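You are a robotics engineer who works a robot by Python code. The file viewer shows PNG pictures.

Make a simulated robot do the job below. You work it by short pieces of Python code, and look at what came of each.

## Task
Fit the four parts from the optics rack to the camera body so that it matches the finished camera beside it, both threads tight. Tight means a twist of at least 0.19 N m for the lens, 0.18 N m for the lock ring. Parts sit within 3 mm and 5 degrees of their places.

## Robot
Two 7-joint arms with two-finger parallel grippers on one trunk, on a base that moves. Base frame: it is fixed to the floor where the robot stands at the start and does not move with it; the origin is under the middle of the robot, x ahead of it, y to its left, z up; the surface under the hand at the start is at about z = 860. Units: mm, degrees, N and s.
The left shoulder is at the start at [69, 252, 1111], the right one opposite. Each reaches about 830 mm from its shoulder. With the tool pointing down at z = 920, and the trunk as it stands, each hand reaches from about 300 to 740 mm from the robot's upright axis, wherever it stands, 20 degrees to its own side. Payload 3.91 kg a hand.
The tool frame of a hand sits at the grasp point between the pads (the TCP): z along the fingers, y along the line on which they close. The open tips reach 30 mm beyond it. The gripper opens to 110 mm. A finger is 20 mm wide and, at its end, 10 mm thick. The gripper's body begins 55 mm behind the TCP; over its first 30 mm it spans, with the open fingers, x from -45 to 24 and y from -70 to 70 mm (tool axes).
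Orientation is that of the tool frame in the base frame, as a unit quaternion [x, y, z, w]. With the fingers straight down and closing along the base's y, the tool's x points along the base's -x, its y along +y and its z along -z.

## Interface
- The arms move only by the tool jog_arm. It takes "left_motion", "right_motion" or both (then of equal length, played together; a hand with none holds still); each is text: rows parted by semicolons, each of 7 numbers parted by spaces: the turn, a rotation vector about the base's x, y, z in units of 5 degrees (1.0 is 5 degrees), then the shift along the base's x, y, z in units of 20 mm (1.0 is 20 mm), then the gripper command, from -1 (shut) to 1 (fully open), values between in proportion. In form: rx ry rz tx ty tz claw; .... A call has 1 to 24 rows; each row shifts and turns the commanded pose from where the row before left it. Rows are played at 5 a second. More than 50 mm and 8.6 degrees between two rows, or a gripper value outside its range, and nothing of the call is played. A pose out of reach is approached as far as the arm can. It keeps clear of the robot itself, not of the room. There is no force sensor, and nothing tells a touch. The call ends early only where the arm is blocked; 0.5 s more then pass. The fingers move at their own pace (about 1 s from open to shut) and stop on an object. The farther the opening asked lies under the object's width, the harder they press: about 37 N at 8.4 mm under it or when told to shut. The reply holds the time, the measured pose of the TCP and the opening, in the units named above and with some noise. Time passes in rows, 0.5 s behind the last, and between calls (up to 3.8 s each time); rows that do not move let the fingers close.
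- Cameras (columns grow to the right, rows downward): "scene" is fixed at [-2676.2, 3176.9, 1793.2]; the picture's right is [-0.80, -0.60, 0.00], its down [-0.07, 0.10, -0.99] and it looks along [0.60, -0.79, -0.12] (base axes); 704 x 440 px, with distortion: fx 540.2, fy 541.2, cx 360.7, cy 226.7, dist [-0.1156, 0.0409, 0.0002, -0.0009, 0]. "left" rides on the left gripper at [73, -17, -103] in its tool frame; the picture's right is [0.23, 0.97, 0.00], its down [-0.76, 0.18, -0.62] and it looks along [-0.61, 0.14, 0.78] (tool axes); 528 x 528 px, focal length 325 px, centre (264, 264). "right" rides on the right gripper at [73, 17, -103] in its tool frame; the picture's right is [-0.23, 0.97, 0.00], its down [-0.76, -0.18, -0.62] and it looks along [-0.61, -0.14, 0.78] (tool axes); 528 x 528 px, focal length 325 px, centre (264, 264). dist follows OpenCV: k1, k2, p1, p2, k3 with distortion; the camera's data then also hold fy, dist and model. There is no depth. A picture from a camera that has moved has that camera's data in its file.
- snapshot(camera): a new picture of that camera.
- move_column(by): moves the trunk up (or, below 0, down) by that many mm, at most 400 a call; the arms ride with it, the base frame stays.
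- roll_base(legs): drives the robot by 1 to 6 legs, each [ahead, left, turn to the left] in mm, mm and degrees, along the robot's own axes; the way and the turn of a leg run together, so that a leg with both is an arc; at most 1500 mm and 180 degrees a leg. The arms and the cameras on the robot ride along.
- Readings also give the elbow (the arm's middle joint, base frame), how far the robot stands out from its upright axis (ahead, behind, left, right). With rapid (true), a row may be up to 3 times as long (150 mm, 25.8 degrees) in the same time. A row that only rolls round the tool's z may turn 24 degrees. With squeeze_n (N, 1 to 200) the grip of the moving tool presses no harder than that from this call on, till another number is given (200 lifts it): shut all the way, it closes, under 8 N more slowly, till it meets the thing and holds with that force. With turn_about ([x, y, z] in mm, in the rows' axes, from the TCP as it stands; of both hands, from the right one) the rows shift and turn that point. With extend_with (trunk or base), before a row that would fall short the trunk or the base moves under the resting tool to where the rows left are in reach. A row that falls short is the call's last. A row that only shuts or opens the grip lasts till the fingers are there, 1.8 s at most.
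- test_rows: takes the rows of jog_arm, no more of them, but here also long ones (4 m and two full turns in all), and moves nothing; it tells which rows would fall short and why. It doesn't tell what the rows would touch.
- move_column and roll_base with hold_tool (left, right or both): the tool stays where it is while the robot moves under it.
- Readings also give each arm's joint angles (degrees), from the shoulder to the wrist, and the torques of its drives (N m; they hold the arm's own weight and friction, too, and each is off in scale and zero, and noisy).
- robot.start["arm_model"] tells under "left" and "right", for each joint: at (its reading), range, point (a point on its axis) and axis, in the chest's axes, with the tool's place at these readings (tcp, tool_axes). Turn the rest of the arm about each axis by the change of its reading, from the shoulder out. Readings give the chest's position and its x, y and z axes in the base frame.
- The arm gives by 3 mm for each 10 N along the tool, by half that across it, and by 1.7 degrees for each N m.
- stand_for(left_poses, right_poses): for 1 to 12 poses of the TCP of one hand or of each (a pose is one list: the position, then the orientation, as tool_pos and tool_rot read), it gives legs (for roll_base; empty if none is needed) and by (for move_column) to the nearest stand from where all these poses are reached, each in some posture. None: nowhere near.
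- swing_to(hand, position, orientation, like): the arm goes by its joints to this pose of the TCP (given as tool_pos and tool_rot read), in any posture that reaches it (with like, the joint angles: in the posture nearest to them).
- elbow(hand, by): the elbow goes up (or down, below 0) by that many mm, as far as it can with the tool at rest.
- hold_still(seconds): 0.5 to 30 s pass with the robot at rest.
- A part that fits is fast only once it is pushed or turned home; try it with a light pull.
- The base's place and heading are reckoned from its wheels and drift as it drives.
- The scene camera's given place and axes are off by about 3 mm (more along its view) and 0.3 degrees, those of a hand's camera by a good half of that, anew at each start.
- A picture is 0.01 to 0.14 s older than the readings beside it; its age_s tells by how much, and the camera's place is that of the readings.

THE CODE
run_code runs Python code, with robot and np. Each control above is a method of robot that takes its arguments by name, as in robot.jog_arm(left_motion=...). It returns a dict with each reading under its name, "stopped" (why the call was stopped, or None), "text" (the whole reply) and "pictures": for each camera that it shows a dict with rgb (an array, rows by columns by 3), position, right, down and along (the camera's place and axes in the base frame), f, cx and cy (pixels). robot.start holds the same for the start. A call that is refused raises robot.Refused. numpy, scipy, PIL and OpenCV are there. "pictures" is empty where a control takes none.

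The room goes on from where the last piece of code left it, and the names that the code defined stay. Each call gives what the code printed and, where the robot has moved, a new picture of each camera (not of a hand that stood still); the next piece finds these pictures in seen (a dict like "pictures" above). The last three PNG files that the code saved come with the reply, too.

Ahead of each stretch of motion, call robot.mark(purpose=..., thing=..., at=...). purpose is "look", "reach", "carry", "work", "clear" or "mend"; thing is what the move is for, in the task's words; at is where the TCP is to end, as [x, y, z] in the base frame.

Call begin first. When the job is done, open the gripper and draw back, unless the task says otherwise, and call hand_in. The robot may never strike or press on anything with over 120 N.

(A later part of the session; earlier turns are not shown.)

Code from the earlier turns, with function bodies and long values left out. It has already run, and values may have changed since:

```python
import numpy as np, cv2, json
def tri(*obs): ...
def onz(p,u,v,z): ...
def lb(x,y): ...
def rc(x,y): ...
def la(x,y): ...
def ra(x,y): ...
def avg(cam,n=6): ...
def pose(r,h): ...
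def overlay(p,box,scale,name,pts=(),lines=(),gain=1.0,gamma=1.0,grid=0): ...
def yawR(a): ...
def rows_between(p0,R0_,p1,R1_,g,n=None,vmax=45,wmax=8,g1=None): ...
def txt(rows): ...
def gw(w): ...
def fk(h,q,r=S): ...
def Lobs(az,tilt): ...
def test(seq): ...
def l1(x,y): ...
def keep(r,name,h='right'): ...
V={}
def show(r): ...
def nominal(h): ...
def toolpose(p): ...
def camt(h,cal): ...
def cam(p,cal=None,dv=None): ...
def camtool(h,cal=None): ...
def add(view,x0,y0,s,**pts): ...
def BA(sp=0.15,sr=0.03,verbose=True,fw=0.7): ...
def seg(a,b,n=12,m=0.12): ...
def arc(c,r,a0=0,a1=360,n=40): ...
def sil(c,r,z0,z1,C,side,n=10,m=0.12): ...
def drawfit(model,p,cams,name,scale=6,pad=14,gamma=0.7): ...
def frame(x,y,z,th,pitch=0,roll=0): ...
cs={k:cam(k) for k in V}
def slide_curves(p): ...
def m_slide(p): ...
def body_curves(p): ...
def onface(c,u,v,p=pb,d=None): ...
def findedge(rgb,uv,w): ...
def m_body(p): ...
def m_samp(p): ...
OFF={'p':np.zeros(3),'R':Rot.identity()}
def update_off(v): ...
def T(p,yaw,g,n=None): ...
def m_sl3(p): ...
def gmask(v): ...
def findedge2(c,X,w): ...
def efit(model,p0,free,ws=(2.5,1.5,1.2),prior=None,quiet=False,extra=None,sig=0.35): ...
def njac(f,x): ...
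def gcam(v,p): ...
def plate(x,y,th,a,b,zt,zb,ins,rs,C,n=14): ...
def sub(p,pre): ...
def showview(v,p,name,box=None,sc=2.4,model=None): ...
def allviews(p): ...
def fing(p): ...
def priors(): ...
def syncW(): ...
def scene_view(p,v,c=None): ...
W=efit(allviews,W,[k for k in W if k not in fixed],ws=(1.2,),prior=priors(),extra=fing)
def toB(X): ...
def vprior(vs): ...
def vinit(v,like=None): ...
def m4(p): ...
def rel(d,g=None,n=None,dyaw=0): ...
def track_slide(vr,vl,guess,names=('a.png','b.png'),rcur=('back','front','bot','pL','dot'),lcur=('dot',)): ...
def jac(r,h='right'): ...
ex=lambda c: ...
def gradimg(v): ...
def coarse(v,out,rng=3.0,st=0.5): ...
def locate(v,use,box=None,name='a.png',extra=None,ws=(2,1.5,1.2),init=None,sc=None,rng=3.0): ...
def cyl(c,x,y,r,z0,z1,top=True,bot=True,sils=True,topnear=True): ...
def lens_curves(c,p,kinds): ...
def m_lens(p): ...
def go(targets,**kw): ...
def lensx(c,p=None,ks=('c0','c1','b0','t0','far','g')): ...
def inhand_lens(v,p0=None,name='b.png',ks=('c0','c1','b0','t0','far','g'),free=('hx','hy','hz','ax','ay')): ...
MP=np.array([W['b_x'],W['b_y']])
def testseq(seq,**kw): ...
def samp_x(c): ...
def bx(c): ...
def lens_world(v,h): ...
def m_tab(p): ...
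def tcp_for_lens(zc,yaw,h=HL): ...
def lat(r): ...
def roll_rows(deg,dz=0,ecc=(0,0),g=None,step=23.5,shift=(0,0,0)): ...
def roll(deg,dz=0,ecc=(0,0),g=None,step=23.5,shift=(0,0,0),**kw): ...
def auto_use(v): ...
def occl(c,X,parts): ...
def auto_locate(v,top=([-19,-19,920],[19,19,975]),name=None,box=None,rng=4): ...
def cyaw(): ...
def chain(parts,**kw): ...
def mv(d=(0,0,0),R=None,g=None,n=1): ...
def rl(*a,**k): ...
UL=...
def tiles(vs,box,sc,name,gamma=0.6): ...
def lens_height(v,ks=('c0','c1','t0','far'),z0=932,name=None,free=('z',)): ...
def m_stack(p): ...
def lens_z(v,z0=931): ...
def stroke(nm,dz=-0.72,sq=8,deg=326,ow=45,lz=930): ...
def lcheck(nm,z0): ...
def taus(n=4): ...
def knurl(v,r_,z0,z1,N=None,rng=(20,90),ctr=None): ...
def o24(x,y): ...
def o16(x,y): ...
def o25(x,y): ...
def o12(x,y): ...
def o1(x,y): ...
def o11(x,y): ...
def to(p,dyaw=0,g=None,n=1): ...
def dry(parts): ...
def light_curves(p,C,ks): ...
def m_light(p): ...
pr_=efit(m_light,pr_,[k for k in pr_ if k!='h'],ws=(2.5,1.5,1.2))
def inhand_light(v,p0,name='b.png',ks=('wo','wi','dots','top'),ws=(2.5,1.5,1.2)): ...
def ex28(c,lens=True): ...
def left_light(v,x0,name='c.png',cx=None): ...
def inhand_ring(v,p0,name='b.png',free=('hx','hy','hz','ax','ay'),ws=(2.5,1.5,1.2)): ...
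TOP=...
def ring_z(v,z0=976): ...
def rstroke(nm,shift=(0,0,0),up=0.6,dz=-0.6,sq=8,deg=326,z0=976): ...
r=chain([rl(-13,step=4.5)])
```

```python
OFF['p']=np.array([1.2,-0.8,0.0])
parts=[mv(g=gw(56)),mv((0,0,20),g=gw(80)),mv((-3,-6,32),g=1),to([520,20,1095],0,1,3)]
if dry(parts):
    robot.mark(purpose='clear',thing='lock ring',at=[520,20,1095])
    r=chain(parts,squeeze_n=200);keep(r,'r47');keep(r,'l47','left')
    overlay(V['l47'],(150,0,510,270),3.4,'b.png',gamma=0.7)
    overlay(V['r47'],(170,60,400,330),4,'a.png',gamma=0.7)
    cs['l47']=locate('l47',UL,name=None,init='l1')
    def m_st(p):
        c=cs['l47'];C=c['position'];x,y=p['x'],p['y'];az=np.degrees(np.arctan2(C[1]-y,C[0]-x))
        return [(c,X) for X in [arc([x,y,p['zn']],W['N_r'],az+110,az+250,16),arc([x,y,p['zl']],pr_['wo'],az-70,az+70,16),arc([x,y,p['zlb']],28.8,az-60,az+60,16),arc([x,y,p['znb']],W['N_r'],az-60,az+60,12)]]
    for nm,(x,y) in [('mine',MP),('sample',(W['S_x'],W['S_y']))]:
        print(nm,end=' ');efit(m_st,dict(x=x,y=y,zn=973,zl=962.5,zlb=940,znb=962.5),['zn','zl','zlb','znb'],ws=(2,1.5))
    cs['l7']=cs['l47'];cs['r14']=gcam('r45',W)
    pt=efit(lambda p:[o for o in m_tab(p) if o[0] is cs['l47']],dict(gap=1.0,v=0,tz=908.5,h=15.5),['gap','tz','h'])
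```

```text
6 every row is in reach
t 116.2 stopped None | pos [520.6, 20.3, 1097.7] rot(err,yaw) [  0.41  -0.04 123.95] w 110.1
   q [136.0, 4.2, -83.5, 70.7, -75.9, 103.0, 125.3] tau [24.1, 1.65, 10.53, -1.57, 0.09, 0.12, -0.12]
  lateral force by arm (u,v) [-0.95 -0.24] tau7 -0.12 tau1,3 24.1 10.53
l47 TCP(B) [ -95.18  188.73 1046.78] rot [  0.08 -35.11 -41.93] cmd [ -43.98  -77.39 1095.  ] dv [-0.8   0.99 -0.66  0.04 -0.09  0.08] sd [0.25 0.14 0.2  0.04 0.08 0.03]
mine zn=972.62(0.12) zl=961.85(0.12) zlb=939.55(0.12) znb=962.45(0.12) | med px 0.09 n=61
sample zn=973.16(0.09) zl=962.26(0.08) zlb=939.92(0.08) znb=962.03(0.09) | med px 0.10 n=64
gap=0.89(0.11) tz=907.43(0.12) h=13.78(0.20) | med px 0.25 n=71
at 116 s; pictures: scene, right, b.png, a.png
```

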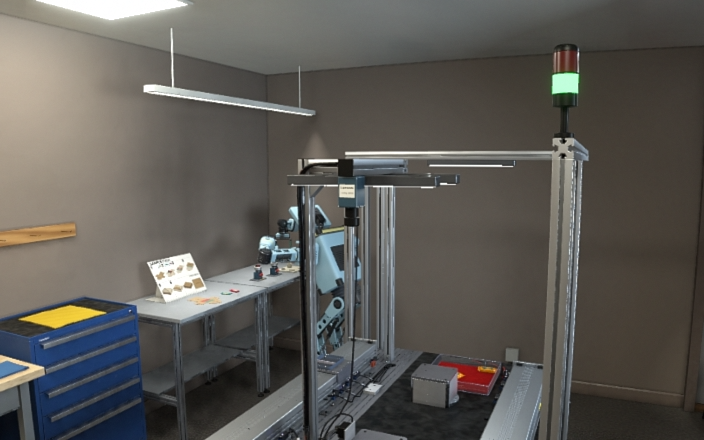

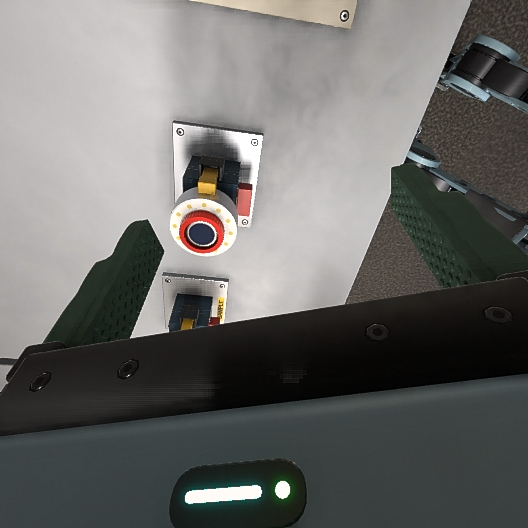

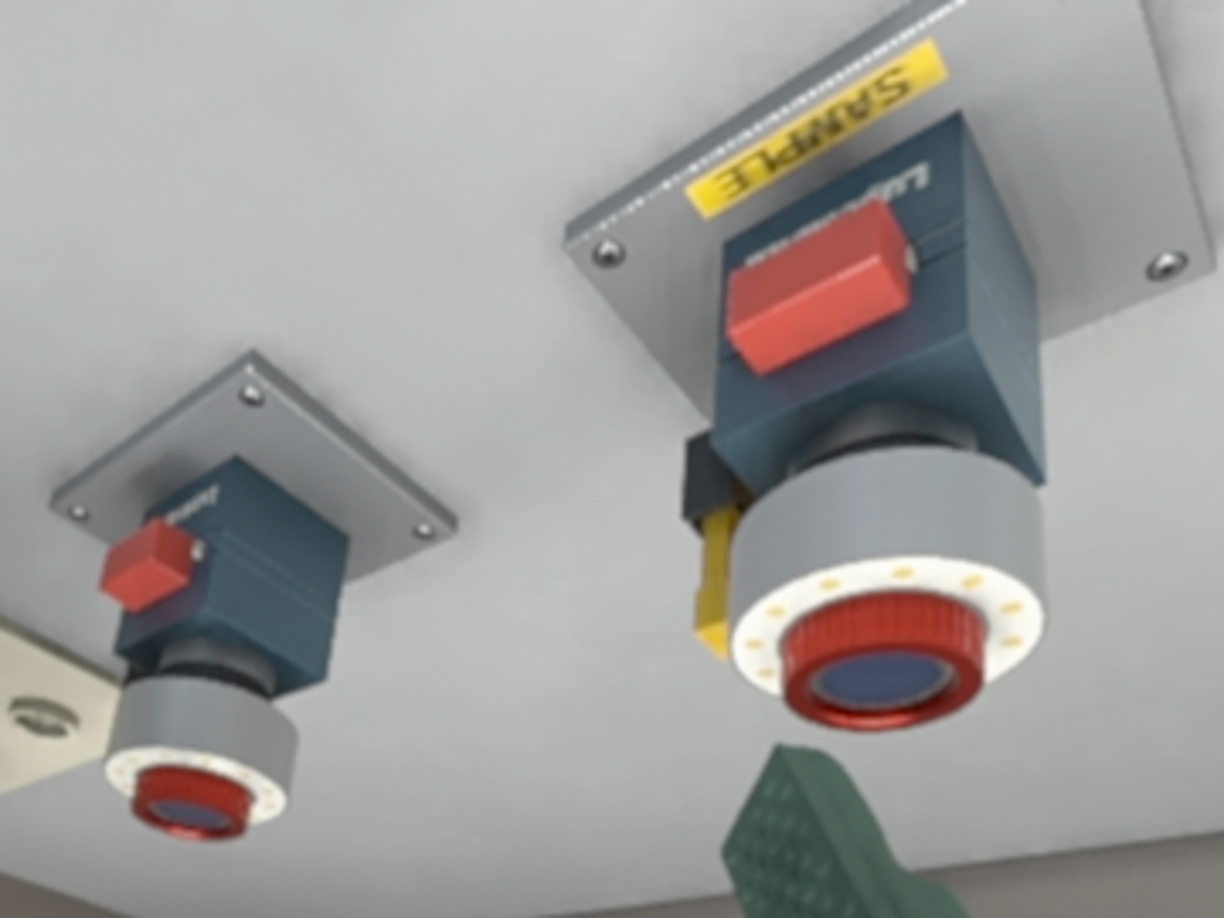

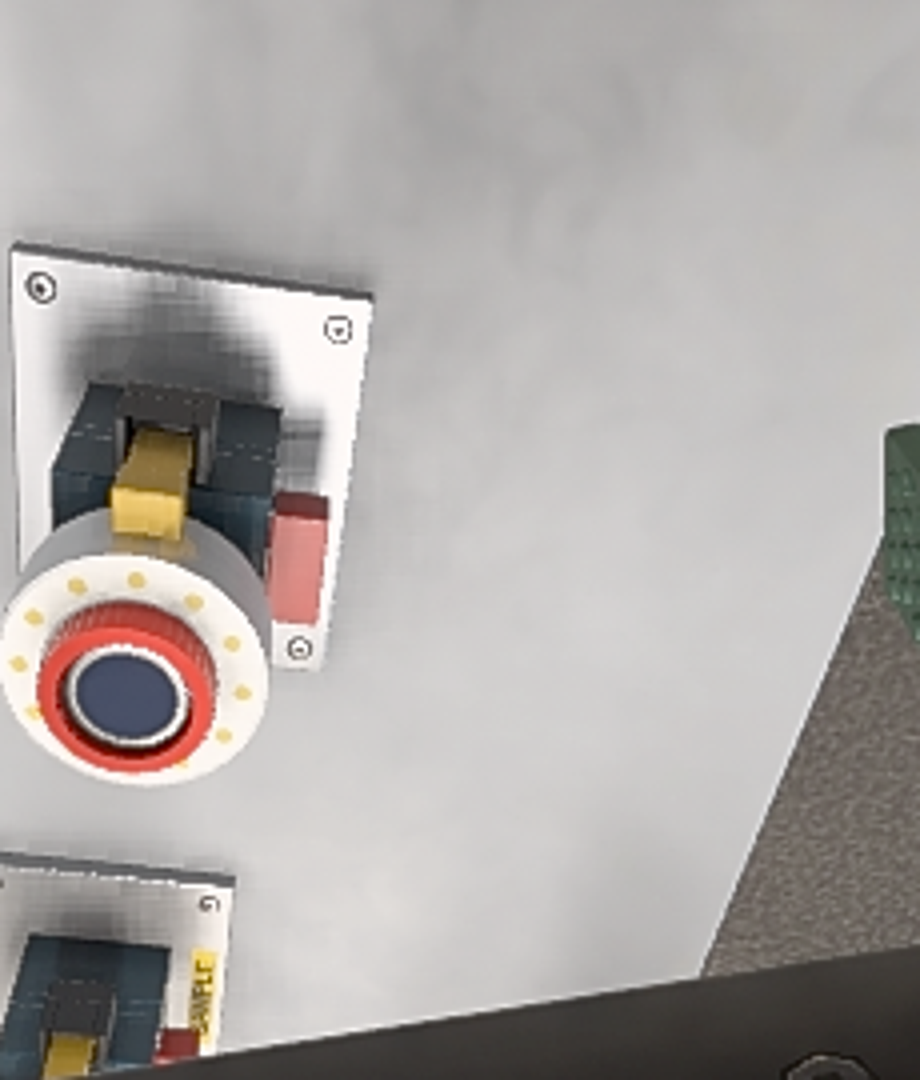

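Request:
hand_in()

```text
Handed in.
```

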